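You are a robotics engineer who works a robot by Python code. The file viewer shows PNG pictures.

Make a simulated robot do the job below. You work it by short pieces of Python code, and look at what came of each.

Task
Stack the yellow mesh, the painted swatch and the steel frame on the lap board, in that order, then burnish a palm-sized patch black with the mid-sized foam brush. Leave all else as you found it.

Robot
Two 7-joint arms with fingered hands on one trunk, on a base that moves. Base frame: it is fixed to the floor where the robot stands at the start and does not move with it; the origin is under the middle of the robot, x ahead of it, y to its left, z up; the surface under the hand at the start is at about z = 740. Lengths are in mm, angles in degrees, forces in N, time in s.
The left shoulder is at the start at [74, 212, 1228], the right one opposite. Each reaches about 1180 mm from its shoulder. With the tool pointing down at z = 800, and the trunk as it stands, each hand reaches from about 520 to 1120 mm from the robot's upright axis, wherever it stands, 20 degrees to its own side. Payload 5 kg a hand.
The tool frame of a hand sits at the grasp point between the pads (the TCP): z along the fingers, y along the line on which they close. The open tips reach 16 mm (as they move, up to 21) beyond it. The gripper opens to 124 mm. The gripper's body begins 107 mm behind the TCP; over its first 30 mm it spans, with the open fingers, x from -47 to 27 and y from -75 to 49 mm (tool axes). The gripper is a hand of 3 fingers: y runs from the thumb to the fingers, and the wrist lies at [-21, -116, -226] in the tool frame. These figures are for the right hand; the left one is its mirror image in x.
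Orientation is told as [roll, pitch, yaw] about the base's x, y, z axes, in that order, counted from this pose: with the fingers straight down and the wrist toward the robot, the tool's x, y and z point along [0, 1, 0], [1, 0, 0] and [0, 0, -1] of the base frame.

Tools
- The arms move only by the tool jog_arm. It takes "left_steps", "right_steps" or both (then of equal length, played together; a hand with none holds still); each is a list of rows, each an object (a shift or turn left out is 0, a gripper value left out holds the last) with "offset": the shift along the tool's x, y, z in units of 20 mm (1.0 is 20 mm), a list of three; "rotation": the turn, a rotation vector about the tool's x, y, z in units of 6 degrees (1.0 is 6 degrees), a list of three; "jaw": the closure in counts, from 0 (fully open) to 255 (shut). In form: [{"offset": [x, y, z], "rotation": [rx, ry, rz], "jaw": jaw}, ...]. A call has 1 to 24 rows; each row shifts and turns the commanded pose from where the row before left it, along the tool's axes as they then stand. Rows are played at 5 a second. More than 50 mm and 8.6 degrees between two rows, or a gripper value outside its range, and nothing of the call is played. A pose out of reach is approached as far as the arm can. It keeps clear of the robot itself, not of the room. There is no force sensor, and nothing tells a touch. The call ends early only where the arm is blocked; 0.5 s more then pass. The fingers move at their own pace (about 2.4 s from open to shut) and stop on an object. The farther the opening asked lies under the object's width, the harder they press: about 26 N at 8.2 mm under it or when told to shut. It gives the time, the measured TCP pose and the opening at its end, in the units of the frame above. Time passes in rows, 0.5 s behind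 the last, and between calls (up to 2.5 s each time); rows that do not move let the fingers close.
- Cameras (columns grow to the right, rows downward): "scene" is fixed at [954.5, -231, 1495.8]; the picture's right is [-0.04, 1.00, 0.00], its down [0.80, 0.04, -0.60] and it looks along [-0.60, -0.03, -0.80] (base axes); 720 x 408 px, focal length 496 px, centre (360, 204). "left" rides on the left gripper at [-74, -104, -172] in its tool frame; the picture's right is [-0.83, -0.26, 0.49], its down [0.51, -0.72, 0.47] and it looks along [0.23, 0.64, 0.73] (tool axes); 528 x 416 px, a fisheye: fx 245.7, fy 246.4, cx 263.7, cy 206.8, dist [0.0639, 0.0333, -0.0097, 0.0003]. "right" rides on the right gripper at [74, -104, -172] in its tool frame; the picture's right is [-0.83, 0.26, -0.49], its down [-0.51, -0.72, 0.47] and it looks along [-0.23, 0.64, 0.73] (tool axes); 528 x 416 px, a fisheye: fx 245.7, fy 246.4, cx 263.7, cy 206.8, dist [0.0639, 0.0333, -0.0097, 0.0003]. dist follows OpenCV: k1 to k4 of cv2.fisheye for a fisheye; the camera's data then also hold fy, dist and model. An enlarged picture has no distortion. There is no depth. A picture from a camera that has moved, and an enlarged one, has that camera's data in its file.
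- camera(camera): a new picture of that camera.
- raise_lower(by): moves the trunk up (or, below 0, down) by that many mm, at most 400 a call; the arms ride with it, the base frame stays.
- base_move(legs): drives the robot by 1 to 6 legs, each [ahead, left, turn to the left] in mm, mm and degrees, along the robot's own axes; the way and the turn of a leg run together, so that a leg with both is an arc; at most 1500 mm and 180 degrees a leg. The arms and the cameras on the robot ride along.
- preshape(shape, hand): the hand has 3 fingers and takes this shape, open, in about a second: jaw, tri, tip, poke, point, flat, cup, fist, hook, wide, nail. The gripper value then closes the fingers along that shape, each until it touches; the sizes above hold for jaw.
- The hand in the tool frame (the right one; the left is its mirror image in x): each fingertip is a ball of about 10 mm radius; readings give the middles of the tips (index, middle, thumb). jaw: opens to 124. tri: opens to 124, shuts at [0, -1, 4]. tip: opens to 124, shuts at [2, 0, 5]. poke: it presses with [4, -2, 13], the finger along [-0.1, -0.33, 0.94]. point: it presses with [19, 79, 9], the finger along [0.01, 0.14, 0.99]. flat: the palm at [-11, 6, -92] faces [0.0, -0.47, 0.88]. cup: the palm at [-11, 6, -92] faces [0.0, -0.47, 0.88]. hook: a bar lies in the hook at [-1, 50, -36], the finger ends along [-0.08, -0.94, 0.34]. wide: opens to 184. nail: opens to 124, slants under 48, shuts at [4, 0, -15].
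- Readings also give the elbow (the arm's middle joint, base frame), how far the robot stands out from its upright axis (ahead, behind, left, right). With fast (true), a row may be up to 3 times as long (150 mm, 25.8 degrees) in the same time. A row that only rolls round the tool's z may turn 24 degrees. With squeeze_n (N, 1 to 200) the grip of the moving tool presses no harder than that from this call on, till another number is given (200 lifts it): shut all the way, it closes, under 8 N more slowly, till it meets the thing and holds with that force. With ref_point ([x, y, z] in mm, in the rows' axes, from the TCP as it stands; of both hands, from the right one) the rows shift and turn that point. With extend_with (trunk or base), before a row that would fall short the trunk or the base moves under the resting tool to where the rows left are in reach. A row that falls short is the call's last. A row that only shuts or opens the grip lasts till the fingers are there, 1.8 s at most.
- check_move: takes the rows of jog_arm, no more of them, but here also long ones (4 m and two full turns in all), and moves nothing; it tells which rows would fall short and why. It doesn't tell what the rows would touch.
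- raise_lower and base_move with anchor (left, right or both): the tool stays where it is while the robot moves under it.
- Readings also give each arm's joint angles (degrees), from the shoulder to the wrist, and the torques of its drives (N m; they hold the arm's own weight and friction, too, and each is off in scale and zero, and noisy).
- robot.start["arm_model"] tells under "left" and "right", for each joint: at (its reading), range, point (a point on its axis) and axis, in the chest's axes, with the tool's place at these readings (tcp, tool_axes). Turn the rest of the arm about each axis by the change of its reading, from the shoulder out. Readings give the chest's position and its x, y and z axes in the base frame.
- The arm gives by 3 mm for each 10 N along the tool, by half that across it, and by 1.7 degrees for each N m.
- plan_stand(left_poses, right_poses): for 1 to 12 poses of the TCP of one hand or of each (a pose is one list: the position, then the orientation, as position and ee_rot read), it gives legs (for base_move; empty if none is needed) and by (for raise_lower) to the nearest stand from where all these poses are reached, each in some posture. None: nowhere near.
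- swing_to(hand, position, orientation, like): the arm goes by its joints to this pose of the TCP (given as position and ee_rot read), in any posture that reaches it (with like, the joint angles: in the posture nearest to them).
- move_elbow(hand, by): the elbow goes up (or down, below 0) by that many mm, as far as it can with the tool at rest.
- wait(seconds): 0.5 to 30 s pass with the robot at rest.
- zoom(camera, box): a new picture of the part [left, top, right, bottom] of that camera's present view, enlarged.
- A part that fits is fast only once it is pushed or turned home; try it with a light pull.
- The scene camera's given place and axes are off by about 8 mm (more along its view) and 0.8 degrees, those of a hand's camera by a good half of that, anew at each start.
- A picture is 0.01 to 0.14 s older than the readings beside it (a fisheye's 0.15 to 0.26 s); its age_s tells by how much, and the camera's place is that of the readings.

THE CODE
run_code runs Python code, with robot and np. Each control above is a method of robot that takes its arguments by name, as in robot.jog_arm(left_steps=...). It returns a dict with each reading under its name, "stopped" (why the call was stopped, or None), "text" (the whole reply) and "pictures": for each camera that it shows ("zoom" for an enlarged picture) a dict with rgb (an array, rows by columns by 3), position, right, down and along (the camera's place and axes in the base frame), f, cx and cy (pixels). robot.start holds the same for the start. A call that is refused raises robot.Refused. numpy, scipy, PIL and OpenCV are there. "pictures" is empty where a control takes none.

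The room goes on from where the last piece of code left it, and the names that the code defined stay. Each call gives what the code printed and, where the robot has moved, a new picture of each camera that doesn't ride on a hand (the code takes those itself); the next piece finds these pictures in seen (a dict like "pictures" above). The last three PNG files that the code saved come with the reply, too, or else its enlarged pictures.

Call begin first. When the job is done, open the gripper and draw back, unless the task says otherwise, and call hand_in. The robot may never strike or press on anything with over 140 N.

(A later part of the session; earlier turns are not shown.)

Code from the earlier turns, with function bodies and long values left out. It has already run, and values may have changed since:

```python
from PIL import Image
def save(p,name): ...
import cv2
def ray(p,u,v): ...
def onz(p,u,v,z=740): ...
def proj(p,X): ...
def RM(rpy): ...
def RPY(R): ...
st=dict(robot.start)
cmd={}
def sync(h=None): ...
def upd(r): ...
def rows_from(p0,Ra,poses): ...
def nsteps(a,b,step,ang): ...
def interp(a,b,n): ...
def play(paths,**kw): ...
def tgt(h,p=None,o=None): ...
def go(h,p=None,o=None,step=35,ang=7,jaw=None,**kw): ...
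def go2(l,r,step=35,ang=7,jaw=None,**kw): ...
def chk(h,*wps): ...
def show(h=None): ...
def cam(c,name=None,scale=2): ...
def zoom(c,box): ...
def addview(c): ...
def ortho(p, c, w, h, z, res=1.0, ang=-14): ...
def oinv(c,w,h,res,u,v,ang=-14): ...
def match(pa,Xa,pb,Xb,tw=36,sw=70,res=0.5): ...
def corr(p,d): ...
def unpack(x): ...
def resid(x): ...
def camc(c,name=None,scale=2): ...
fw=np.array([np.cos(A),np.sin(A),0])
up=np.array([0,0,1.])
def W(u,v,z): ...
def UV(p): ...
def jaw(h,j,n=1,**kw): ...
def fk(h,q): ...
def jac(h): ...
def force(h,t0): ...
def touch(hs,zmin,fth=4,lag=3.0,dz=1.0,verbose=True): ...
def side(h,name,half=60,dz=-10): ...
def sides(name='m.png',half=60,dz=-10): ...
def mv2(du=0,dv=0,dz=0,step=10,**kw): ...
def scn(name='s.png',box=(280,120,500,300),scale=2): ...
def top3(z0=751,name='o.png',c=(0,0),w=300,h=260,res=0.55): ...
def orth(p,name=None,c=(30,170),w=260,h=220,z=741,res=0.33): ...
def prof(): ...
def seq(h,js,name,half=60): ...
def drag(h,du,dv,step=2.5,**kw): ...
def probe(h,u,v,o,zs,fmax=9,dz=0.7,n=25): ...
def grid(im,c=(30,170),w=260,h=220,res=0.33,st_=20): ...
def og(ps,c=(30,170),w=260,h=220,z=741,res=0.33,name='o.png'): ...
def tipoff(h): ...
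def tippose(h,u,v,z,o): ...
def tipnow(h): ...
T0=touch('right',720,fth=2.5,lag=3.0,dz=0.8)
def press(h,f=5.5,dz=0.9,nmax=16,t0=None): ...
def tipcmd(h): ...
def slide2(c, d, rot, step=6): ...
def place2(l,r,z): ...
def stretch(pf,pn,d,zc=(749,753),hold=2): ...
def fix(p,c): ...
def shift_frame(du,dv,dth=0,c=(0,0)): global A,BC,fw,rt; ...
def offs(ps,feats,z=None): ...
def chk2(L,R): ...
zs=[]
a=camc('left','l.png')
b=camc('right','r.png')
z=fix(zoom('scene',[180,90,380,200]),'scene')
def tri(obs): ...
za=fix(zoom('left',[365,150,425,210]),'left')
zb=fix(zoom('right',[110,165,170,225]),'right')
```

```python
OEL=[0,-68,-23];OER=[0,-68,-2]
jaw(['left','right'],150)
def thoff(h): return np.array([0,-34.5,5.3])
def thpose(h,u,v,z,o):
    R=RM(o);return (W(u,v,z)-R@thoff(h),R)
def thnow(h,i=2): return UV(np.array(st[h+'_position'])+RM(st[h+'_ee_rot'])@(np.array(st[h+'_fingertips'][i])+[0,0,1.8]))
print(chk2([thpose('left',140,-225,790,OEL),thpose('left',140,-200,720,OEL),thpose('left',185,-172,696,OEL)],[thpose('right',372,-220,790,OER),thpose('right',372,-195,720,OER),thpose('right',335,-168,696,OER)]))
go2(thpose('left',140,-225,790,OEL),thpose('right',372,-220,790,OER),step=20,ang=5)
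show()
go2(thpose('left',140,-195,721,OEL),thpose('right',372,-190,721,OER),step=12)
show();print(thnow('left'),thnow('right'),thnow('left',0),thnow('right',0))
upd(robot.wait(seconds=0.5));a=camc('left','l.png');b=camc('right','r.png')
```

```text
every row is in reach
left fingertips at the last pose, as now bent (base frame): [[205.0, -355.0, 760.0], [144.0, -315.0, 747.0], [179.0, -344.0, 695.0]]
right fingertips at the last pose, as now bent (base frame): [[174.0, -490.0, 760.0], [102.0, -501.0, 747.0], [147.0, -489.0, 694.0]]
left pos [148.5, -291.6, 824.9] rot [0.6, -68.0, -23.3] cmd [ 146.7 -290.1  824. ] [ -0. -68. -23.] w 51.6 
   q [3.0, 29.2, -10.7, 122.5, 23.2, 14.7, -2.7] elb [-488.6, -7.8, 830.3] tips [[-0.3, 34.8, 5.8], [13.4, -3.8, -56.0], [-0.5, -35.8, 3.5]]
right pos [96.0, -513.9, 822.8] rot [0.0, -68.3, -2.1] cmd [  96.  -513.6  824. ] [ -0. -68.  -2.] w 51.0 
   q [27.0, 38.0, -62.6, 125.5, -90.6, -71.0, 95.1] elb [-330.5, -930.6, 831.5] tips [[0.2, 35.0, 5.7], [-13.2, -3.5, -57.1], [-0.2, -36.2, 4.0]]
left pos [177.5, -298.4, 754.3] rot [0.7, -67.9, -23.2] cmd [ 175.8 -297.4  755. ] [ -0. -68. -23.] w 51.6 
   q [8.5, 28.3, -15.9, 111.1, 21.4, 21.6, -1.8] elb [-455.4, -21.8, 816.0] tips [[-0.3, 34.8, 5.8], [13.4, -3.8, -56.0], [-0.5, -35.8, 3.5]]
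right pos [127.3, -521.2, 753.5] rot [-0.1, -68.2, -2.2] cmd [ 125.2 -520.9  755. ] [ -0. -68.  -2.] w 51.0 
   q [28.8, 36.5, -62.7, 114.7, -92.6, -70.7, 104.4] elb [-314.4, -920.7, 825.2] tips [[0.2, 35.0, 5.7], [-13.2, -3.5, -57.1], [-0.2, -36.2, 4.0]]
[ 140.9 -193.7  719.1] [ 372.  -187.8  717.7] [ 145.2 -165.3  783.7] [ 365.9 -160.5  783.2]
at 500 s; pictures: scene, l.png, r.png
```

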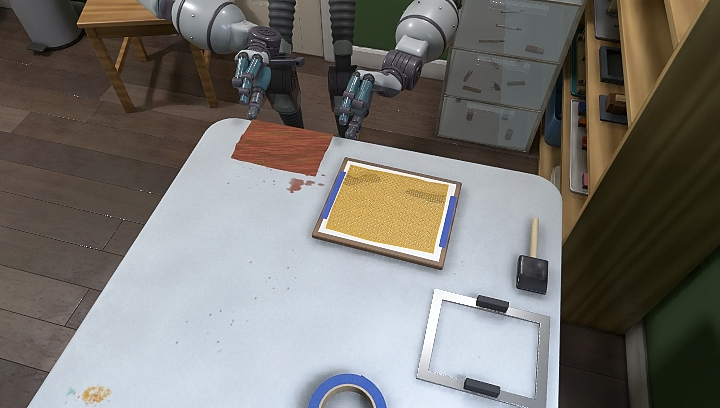

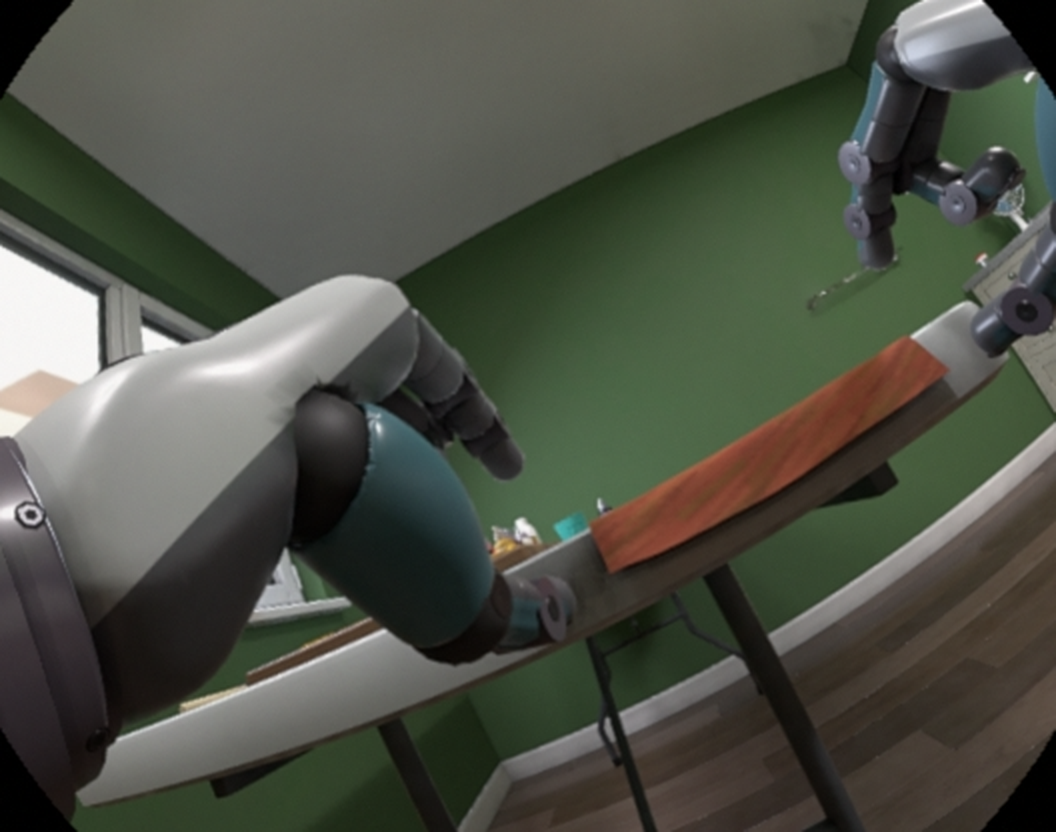

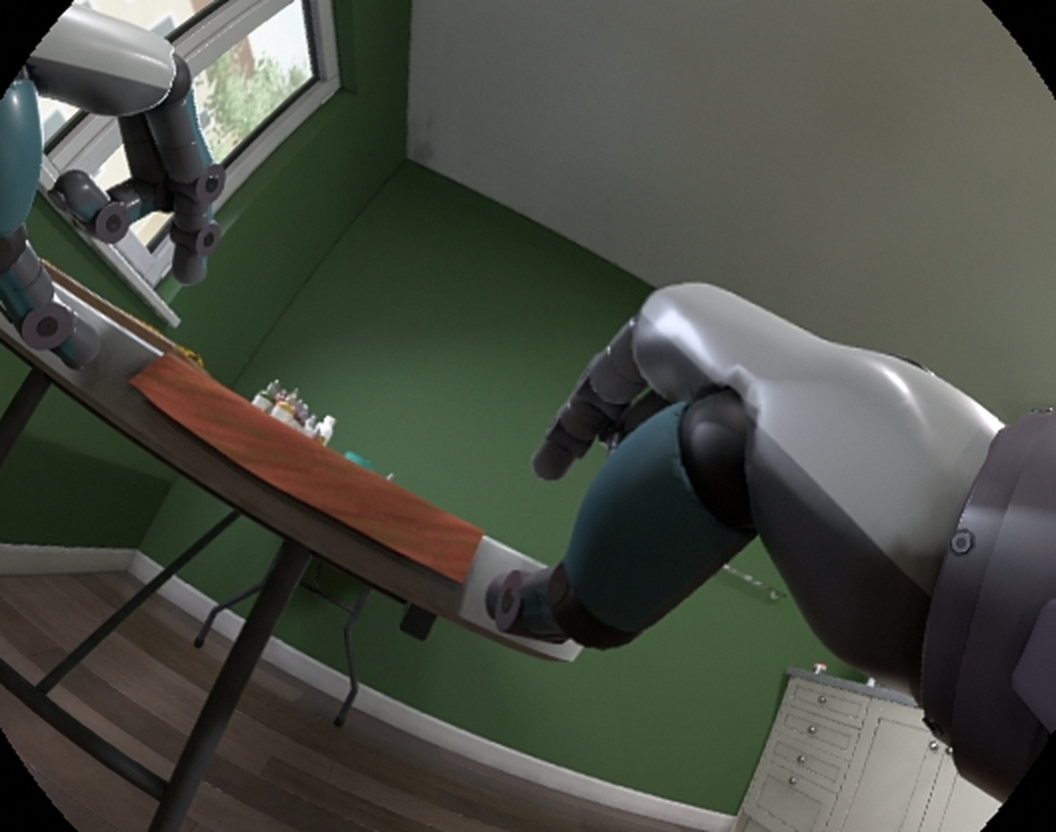

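```python
upd(robot.move_elbow(hand='left',by=-45));show('left')
for n,pl,pr in [('NL',(610,572),(130,381)),('NR',(949,372),(462,583))]:
    X,e=tri([(a,pl[0]/2,pl[1]/2),(b,pr[0]/2,pr[1]/2)]);print(n,UV(X),e)
wall={}
for h in ('left','right'):
    go(h,cmd[h][0]+8*fw,step=4)
    t0=np.array(st[h+'_joint torques']);rec=[]
    for i in range(22):
        go(h,cmd[h][0]+1.0*fw);f=force(h,t0)@fw;rec.append((UV(cmd[h][0])[1],thnow(h)[1],f))
        if f<-4 and rec[-2][2]<-2: break
    print(h,np.array(rec).T,thnow(h));wall[h]=(thnow(h),UV(cmd[h][0]))
    go(h,cmd[h][0]-25*fw,step=8)
```

```text
left pos [177.1, -298.7, 754.5] rot [-0.2, -68.2, -22.5] cmd [ 175.8 -297.4  755. ] [ -0. -68. -23.] w 51.6 
   q [5.7, 7.6, 1.2, 111.0, -43.7, 26.7, 54.0] elb [-486.0, -174.7, 774.2] tips [[-0.3, 34.8, 5.8], [13.4, -3.8, -56.0], [-0.5, -35.8, 3.5]]
NL [ 165.5 -170.6  718.3] [0.9, 0.9]
NR [ 356.1 -160.4  714.7] [1.0, 1.0]
left [[-178.1 -177.1 -176.1 -175.1 -174.1 -173.1 -172.1 -171.1 -170.1 -169.1 -168.1 -167.1]
 [-184.2 -183.5 -183.1 -181.6 -181.2 -181.  -178.3 -177.  -176.1 -175.8 -176.2 -176. ]
 [  -1.9   -0.8   -2.3   -1.9   -2.3   -2.4   -2.8   -3.2   -0.9   -3.5   -3.9   -6.9]] [ 139.7 -176.   721. ]
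right [[-173.2 -172.2 -171.2 -170.2 -169.2 -168.2 -167.2 -166.2 -165.2 -164.2 -163.2 -162.2 -161.2 -160.2 -159.2 -158.2]
 [-179.7 -179.5 -178.5 -176.3 -175.6 -175.  -175.3 -173.2 -173.2 -171.4 -169.6 -169.5 -168.1 -167.2 -167.  -166.7]
 [  -0.9    1.2    0.2    0.2   -0.8   -1.5   -1.5   -2.     0.2   -2.1   -1.5   -1.5   -1.3   -1.2   -2.7   -5. ]] [ 371.4 -166.7  718.8]
at 520 s; pictures: scene
```

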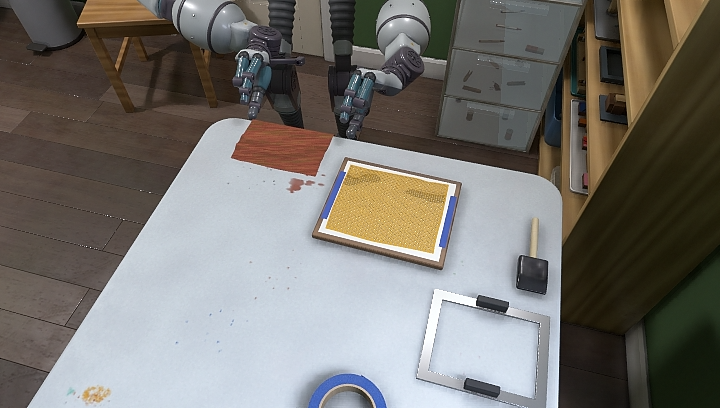

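```python
def vwall(u): return -165.5+(u-140)*0.039
UL,UR=184,337
OE={'left':OEL,'right':OER};UU={'left':UL,'right':UR}
toff={h:np.zeros(3) for h in OE}
def thumbs(d,z,step=6,fixit=True):
    # thumb ball centres d mm outside the side face, at height z
    want={h:np.array([UU[h],vwall(UU[h])-d,z]) for h in OE}
    go2(*[thpose(h,*(want[h]+toff[h]),OE[h]) for h in('left','right')],step=step)
    if fixit:
        for h in OE: toff[h]+=np.clip(want[h]-thnow(h),-4,4)
    print([(thnow(h)-want[h]) for h in OE])
def rear(name=None,half=45):
    ims=[]
    for h,o in(('left','right'),('right','left')):
        p=camc(o);X=W(*thnow(h))+12*up;c=proj(p,X)[0]
        x0=np.clip(c[0]-half,0,528-2*half);y0=np.clip(c[1]-half,0,416-2*half)
        z=fix(zoom(o,[x0,y0,x0+2*half,y0+2*half]),o)
        # re-aim: upright virtual camera looking at X
        al=X-z['position'];al/=np.linalg.norm(al);r_=np.cross(al,up);r_/=np.linalg.norm(r_);dn=np.cross(al,r_)
        uu,vv=np.meshgrid(np.arange(-50,50,0.25),np.arange(-45,45,0.25))
        uv=proj(z,(X+uu[...,None]*r_+vv[...,None]*dn).reshape(-1,3)).astype(np.float32).reshape(*uu.shape,2)
        im=cv2.remap(z['rgb'],uv[...,0],uv[...,1],cv2.INTER_CUBIC)
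        ims.append((255*(im/255.)**0.7).astype(np.uint8))
    im=np.hstack(ims)
    if name: Image.fromarray(im).save(name)
    return im
thumbs(36,694,step=12);thumbs(20,694);thumbs(11,696,step=3)
ims=[rear()]
thumbs(10.6,706,step=2,fixit=False);ims.append(rear())
thumbs(15,711,step=2,fixit=False);ims.append(rear())
thumbs(20,718,step=2,fixit=False);ims.append(rear())
Image.fromarray(np.vstack([np.hstack(ims[:2]),np.hstack(ims[2:])])).save('m.png');show()
```

```text
[array([ 0.2, -1.1, -2. ]), array([-1.3,  1.6, -2.9])]
[array([-0.5,  1. , -1.3]), array([0.9, 0.3, 0.6])]
[array([ 0.8, -0.5,  2.6]), array([-1. , -0. , -1.5])]
[array([-1.9,  0.7, -4.4]), array([ 0.5, -1.1,  1. ])]
[array([-0.6,  2.6,  1.1]), array([ 2.7, -2.3,  1.4])]
[array([-2.3,  2.1, -1.6]), array([ 2.2, -2.6,  1.4])]
left pos [179.0, -341.9, 753.2] rot [-0.2, -68.1, -22.5] cmd [ 176.8 -342.4  752.8] [ -0. -68. -23.] w 51.3 
   q [6.2, 6.3, -3.4, 111.2, -41.5, 23.7, 48.4] elb [-485.9, -190.8, 772.8] tips [[-0.3, 34.8, 5.8], [13.4, -3.8, -56.0], [0.7, -37.4, 3.9]]
right pos [142.5, -491.6, 755.2] rot [-0.1, -68.1, -2.1] cmd [ 143.2 -490.8  755.8] [ -0. -68.  -2.] w 51.1 
   q [30.5, 32.7, -62.8, 112.8, -91.8, -69.6, 102.0] elb [-305.8, -893.9, 808.2] tips [[0.2, 35.0, 5.7], [-13.2, -3.5, -57.1], [0.2, -36.3, 4.0]]
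at 528 s; pictures: scene, m.png
```

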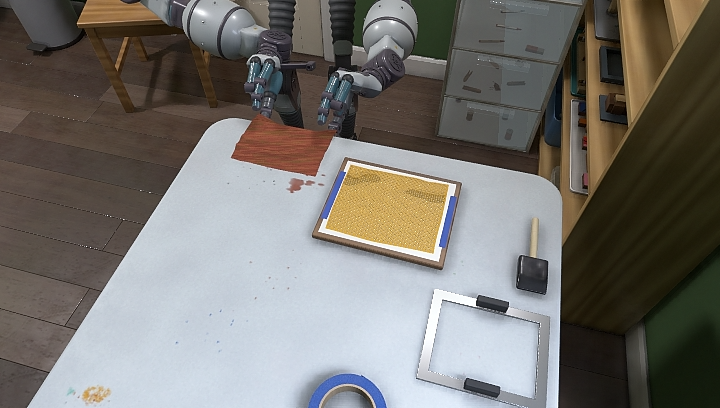

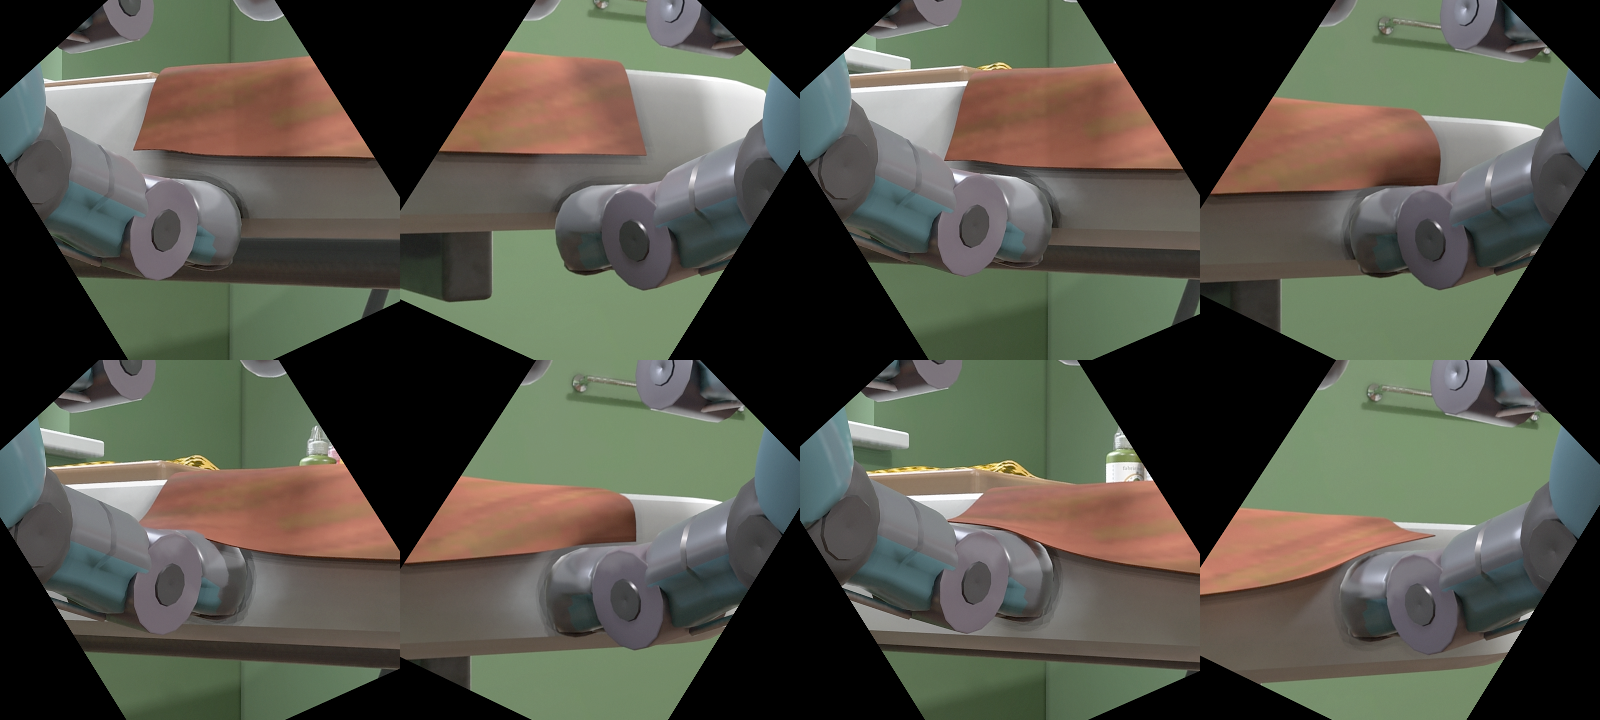

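```python
toff['left']+=np.array([1.5,-1.5,0.5]);toff['right']+=np.array([-1.5,1.8,-1.0])
thumbs(18,724,step=2,fixit=False);thumbs(15.5,729,step=2,fixit=False)
ims=[rear()]
paths={}
for h in OE:
    p,R=cmd[h];rows=[]
    for j in (165,180,195,210,225,240,255,255,255):
        op=124*(1-j/255);half=op/2+9.5
        rows.append((p-R[:,1]*(35.0-half),R,j))
    paths[h]=rows
play(paths,squeeze_n=12)
show();print(thnow('left'),thnow('right'))
thoff=lambda h: np.array([0,-9.5,5.3])
ims.append(rear())
Image.fromarray(np.vstack(ims)).resize((1200,1080),Image.LANCZOS).save('m.png')
```

```text
[array([ 1.4, -0.2, -1.5]), array([-0. ,  0.2, -0.4])]
[array([ 0.4,  1.2, -0.5]), array([-1. ,  0.2,  1.3])]
left pos [172.1, -341.1, 740.5] rot [-0.4, -68.2, -22.5] cmd [ 170.5 -340.8  740.6] [ -0. -68. -23.] w 0.0 
   q [5.6, 5.5, -2.6, 109.9, -41.1, 25.7, 47.3] elb [-492.4, -194.4, 774.5] tips [[-2.8, 10.9, 5.9], [13.4, -3.8, -56.0], [-0.2, -9.1, 4.3]]
right pos [141.7, -490.6, 741.9] rot [-0.1, -68.2, -2.0] cmd [ 140.2 -490.5  742.2] [ -0. -68.  -2.] w 0.0 
   q [30.6, 32.4, -63.6, 110.9, -92.7, -70.3, 103.7] elb [-304.2, -889.7, 812.3] tips [[2.5, 8.2, 6.4], [-13.2, -3.5, -57.1], [-0.2, -10.4, 5.2]]
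[ 185.1 -177.9  729.8] [ 336.6 -170.8  729.6]
at 533 s; pictures: scene, m.png
```

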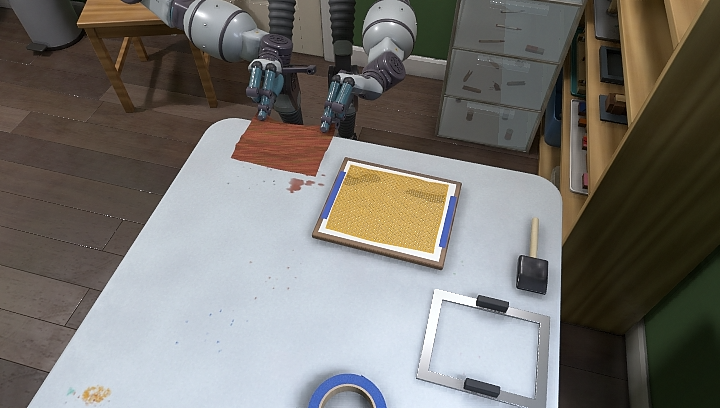

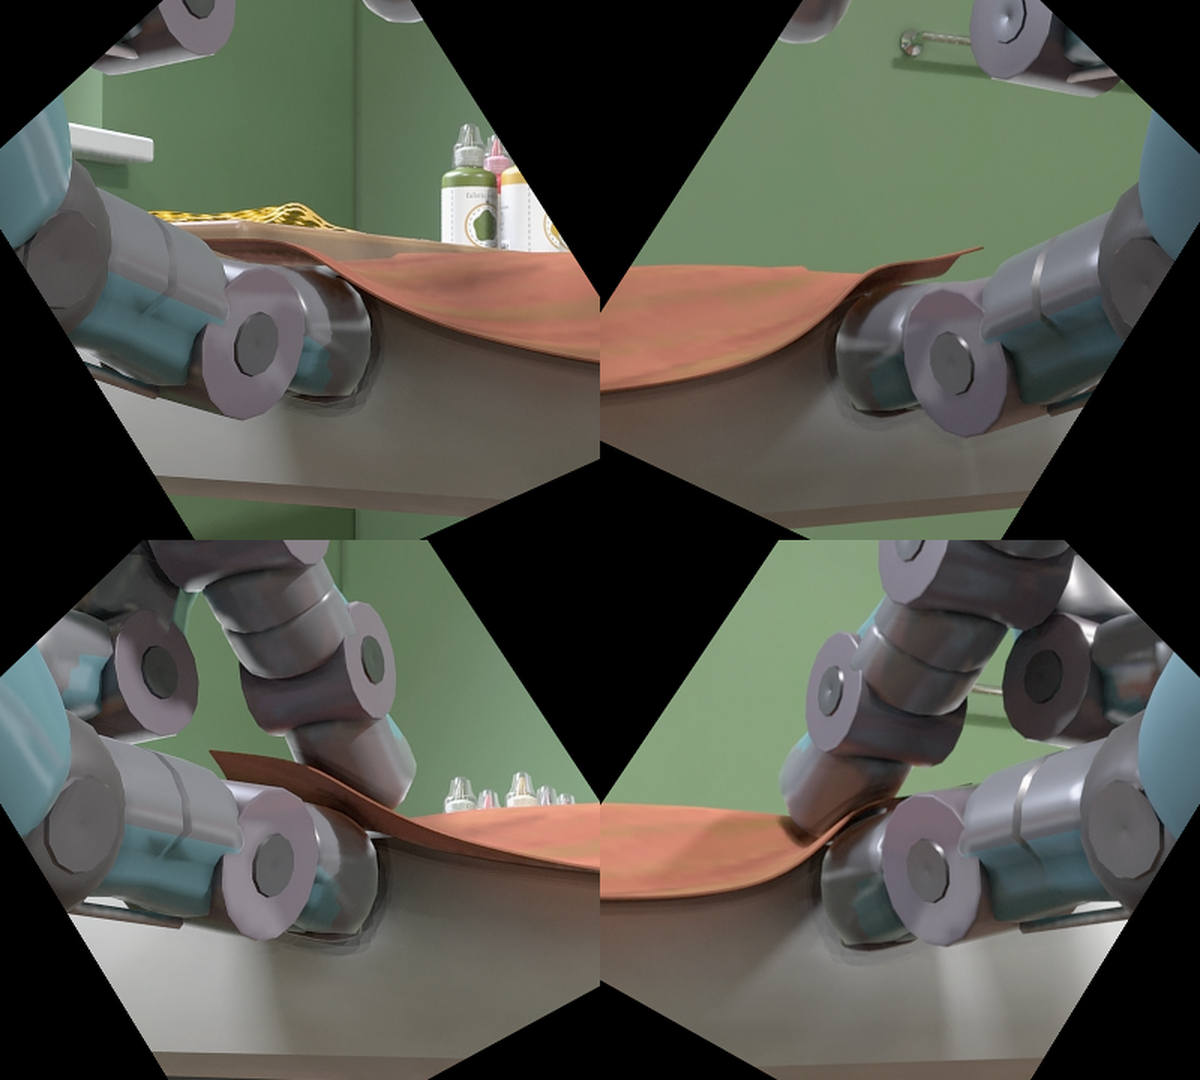

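```python
def pin(h,u,v,z,o):
    R=RM(o);return (W(u,v,z)-6*R[:,2],R)
def pinnow(h): return UV(np.array(st[h+'_position'])+6*RM(st[h+'_ee_rot'])[:,2])
print(pinnow('left'),pinnow('right'))
mv2(dz=20,dv=2,step=4)
z1=scn(None,box=(200,90,380,200))
go2(pin('left',186,-140,815,[0,-50,-25]),pin('right',336,-136,817,[0,-50,-1]),step=8,ang=3)
z2=scn(None,box=(200,70,380,200))
show();print(pinnow('left'),pinnow('right'))
Image.fromarray(np.hstack([z1['rgb'],z2['rgb']])).save('s.png')
a=camc('left','l.png')
```

```text
[ 185.4 -174.6  738.3] [ 335.8 -168.   739.7]
left pos [207.8, -350.9, 818.9] rot [-0.4, -50.0, -24.8] cmd [ 206.5 -350.3  818.9] [ -0. -50. -25.] w 0.0 
   q [23.4, 41.1, -29.6, 125.4, -30.7, -20.5, 62.5] elb [-342.2, 60.8, 855.9] tips [[-2.5, 7.7, 6.5], [12.9, -2.9, -70.3], [0.3, -9.1, 5.7]]
right pos [175.2, -498.7, 820.0] rot [0.0, -50.2, -1.0] cmd [ 173.7 -498.6  820.9] [ -0. -50.  -1.] w 0.0 
   q [34.4, 34.3, -55.8, 128.4, -57.5, -66.9, 76.5] elb [-274.7, -907.3, 823.8] tips [[4.2, 7.3, 5.6], [-12.7, -2.4, -70.8], [-1.8, -8.9, 5.3]]
[ 186.3 -138.6  815. ] [ 335.7 -134.5  816.2]
at 540 s; pictures: scene, s.png, l.png
```

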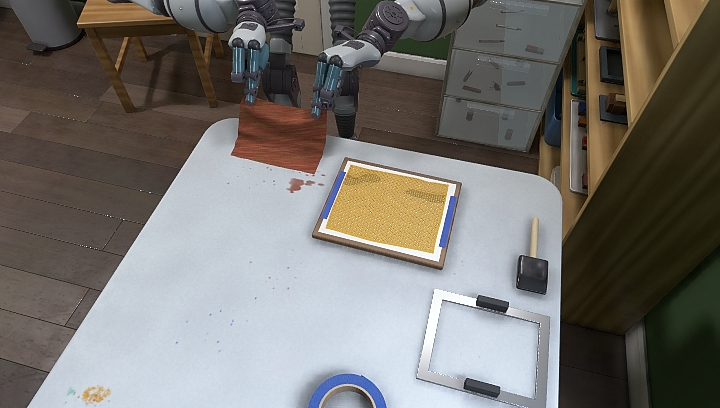

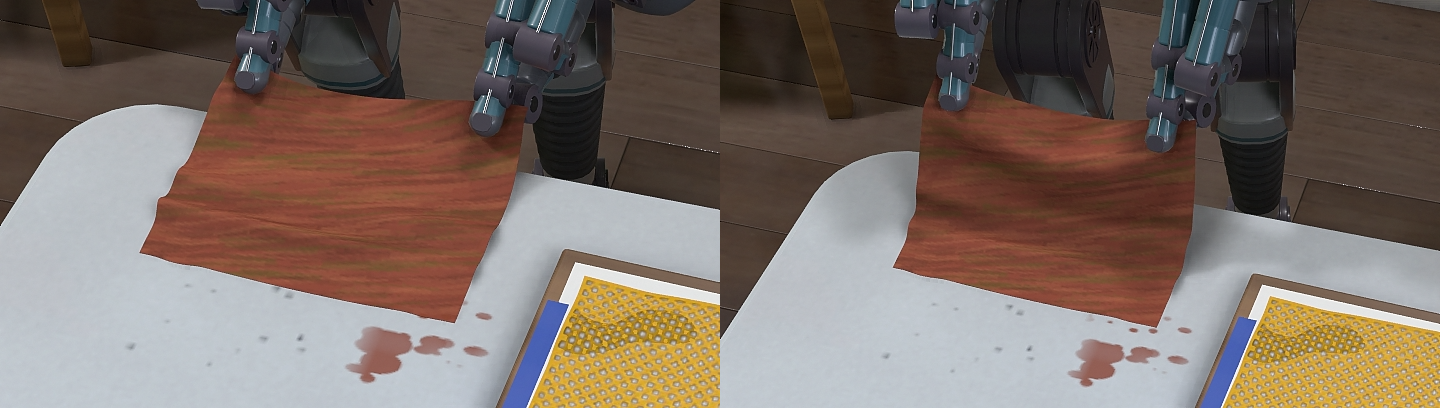

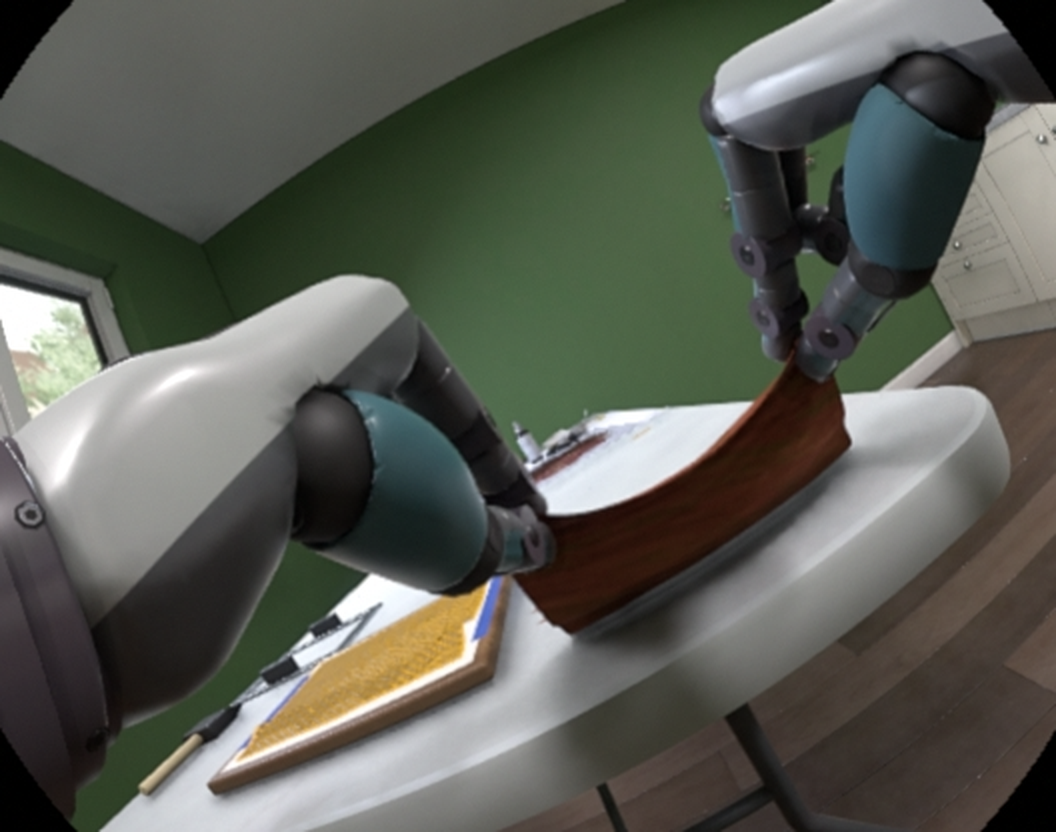

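```python
OHL=[0,-22,-28];OHR=[0,-22,0]
print(chk2([pin('left',186,-70,912,OHL),pin('left',-74,68,912,OHL),pin('left',-74,-58,768,[0,-10,-28])],[pin('right',336,-70,912,OHR),pin('right',76,68,912,OHR),pin('right',76,-58,768,[0,-10,0])]))
go2(pin('left',186,-75,880,[0,-32,-27]),pin('right',336,-73,882,[0,-32,0]),step=8,ang=3)
go2(pin('left',186,-50,915,OHL),pin('right',336,-50,917,OHR),step=8,ang=3)
print(pinnow('left'),pinnow('right'))
z1=scn(None,box=(180,50,400,200))
go2(pin('left',-74,66,915,OHL),pin('right',76,66,917,OHR),step=16)
upd(robot.wait(seconds=1))
show();print(pinnow('left'),pinnow('right'))
z2=scn(None,box=(270,130,490,280))
Image.fromarray(np.hstack([z1['rgb'],z2['rgb']])).save('s.png')
a=camc('left','l.png');b=camc('right','r.png')
```

```text
every row is in reach
left fingertips at the last pose, as now bent (base frame): [[360.0, -126.0, 770.0], [346.0, -101.0, 843.0], [346.0, -116.0, 768.0]]
right fingertips at the last pose, as now bent (base frame): [[325.0, -262.0, 769.0], [302.0, -279.0, 843.0], [309.0, -268.0, 767.0]]
[185.5 -48.5 914.4] [337.  -49.  915.2]
left pos [474.0, -147.7, 922.3] rot [0.1, -22.3, -27.8] cmd [ 471.5 -148.7  920.6] [ -0. -22. -28.] w 0.0 
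   q [83.1, 56.0, -57.3, 90.7, 70.1, -33.5, 1.3] elb [-89.6, 144.4, 1079.1] tips [[-2.5, 7.7, 6.5], [12.9, -2.9, -70.3], [0.3, -9.1, 5.7]]
right pos [436.6, -293.6, 921.3] rot [-0.2, -22.2, 0.1] cmd [ 434.9 -295.3  922.6] [ -0. -22.   0.] w 0.0 
   q [74.4, 3.2, -51.1, 91.6, -8.2, -81.3, 52.1] elb [20.5, -660.1, 916.5] tips [[4.2, 7.3, 5.6], [-12.7, -2.4, -70.8], [-2.0, -8.0, 3.8]]
[-75.6  68.3 916.7] [ 73.9  67.3 915.7]
at 554 s; pictures: scene, s.png, l.png, r.png
```

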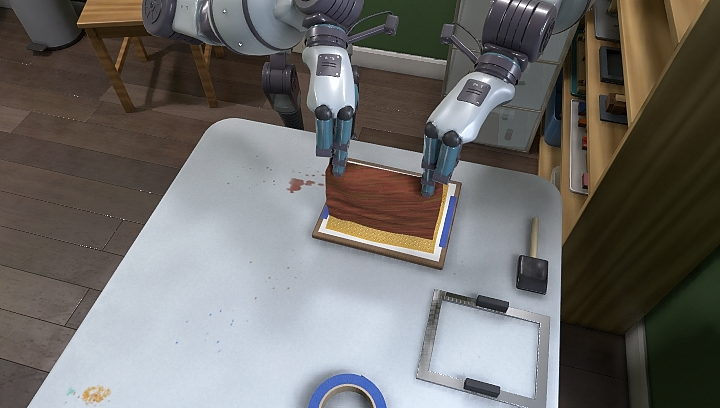

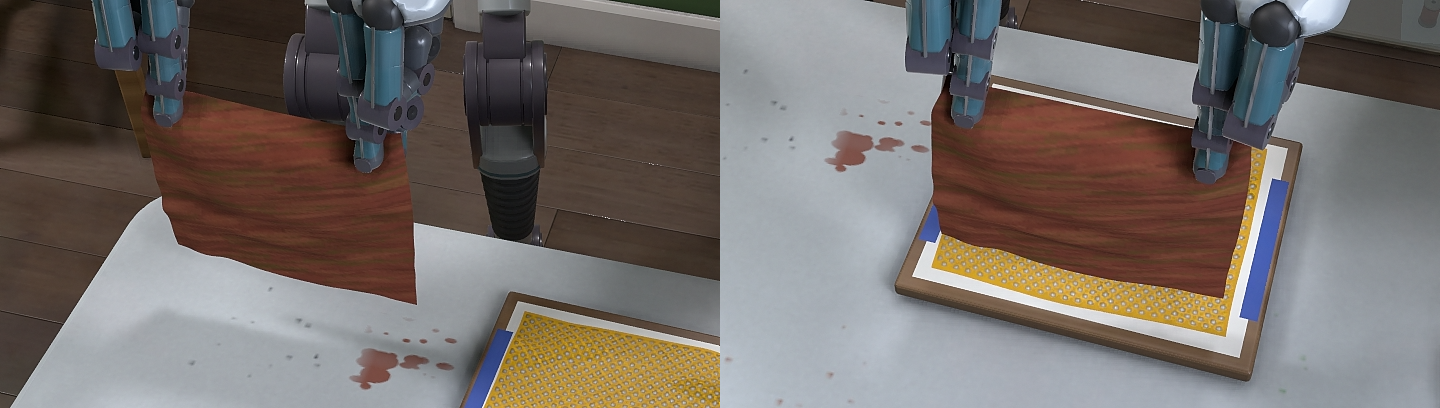

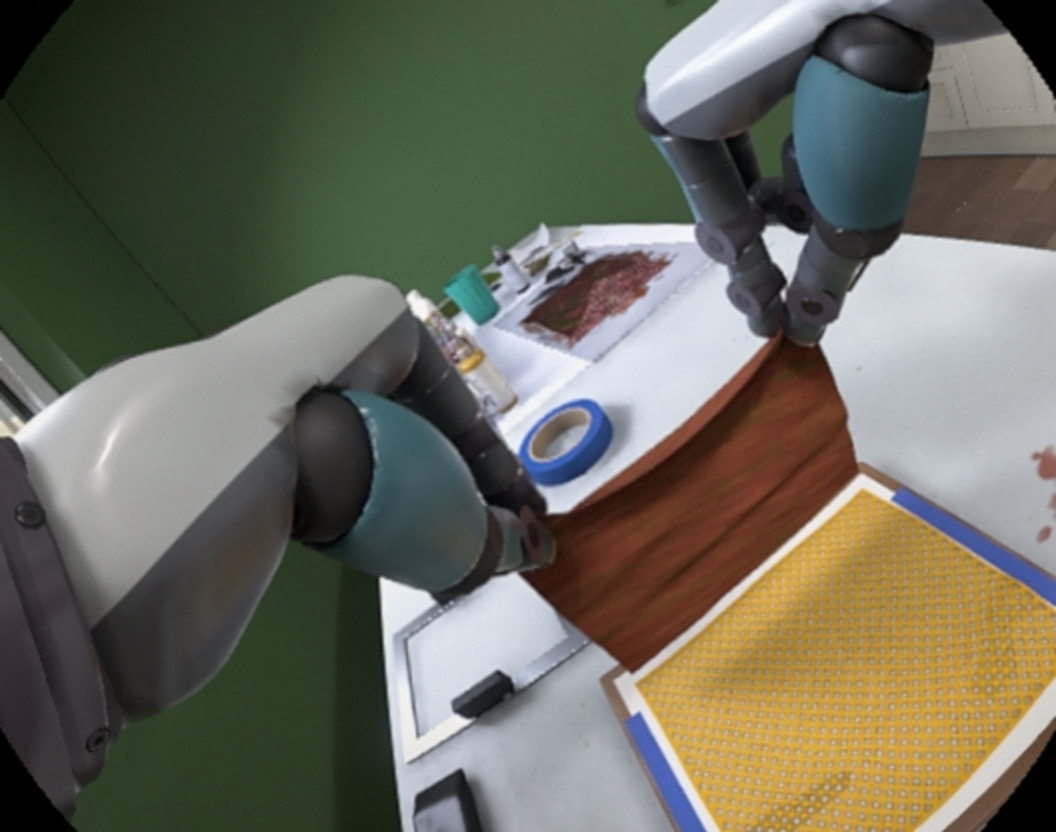

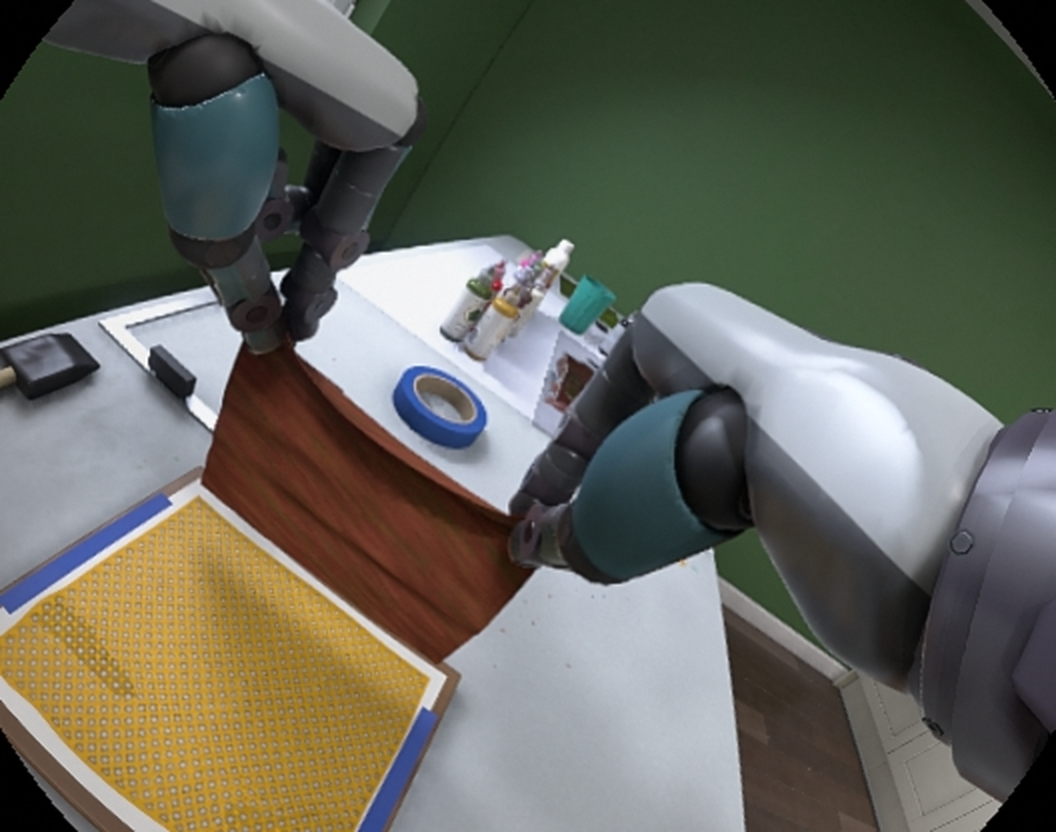

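```python
for n,pl,pr,ps in [('L',(632,674),(201,481),(1224-720,297)),('R',(859,474),(440,666),(941-720,232))]:
    X,e=tri([(a,pl[0]/2,pl[1]/2),(b,pr[0]/2,pr[1]/2),(z2,*ps)]);print(n,UV(X),e)
print([UV(onz(z2,u-720,v,753)) for u,v in [(1228,337),(932,267),(1267,150)]])
```

```text
L [-93.   68.7 779.9] [2.2, 0.7, 1.6]
R [ 93.8  72.6 782.5] [1.0, 2.3, 1.4]
[array([-102.5,   79.7,  753. ]), array([ 97.4,  81.5, 753. ]), array([-98.2, -81.3, 753. ])]
at 554 s; pictures: none, as the robot has not moved
```

```python
def lay(v,z,th,step=6):
    go2(pin('left',-73.5,v-1,z-1,[0,-th,-28]),pin('right',77,v,z+1.5,[0,-th,0]),step=step,ang=3)
    print(pinnow('left'),pinnow('right'))
lay(73,888,22);lay(58,881,22,step=4);zs=[scn(None)]
lay(30,858,22);zs.append(scn(None))
lay(-8,820,22);zs.append(scn(None))
og(zs,c=(0,0),w=280,h=240,res=0.53,z=754)
a=camc('left','l.png')
```

```text
[-74.8  73.3 888.6] [ 76.4  74.5 886.8]
[-75.2  58.5 880.1] [ 76.1  60.2 880.1]
[-74.2  31.3 856.2] [ 74.5  33.5 858.5]
[-74.5  -6.9 819.3] [ 75.4  -5.1 820.9]
at 564 s; pictures: scene, o.png, l.png
```

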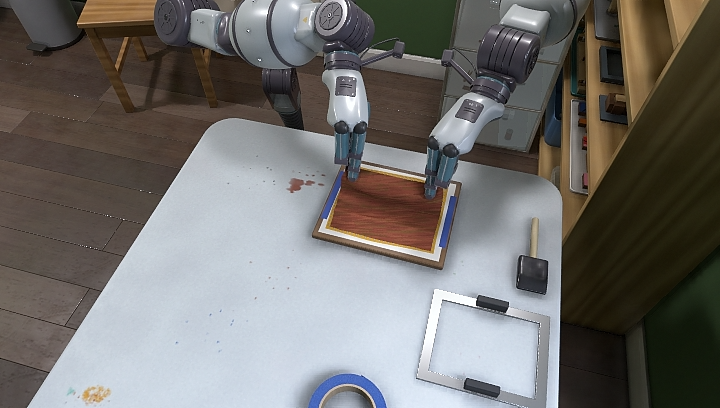

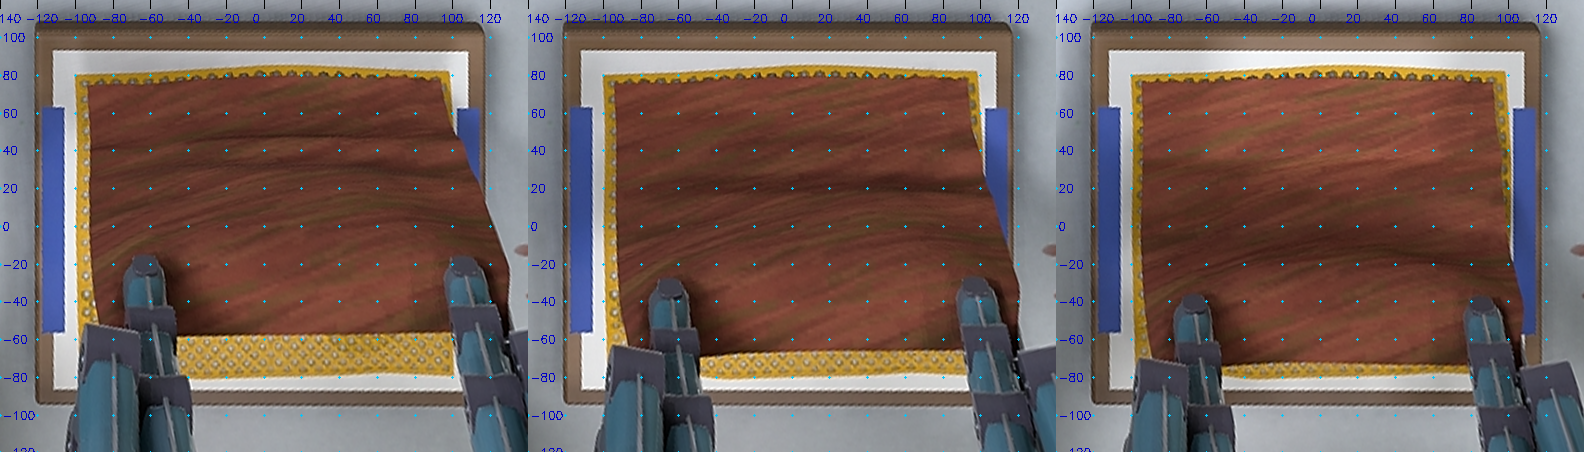

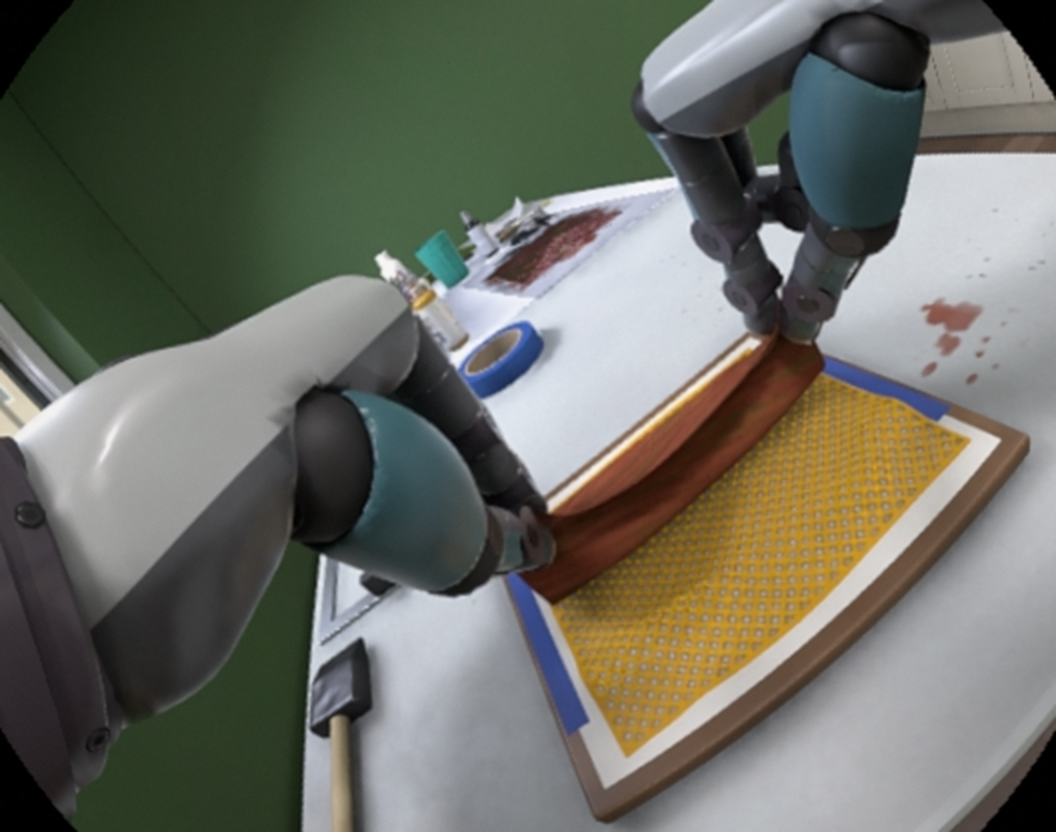

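```python
lay(-36,792,22,step=5);lay(-49,777,22,step=4)
z0=scn(None);s0=side('left',None,70,0);s1=side('right',None,70,0)
paths={}
for h in ('left','right'):
    p,R=cmd[h]
    paths[h]=[(p-fw*d+up*dz,R,j) for d,dz,j in ((0,0.5,240),(3,1.5,225),(7,2.5,212),(12,3.5,200),(18,4,200),(26,4,200),(34,5,200),(42,6,200))]
play(paths)
z1=scn(None);s2=side('left',None,70,0);s3=side('right',None,70,0)
og([z0,z1],c=(0,0),w=280,h=240,res=0.36,z=754)
Image.fromarray(np.vstack([np.hstack([s0['rgb'],s1['rgb']]),np.hstack([s2['rgb'],s3['rgb']])])).save('m.png')
```

```text
[-73.8 -35.6 791. ] [ 75.1 -34.1 790.3]
[-76.5 -48.7 776.5] [ 76.8 -47.4 776.2]
at 573 s; pictures: scene, o.png, m.png
```

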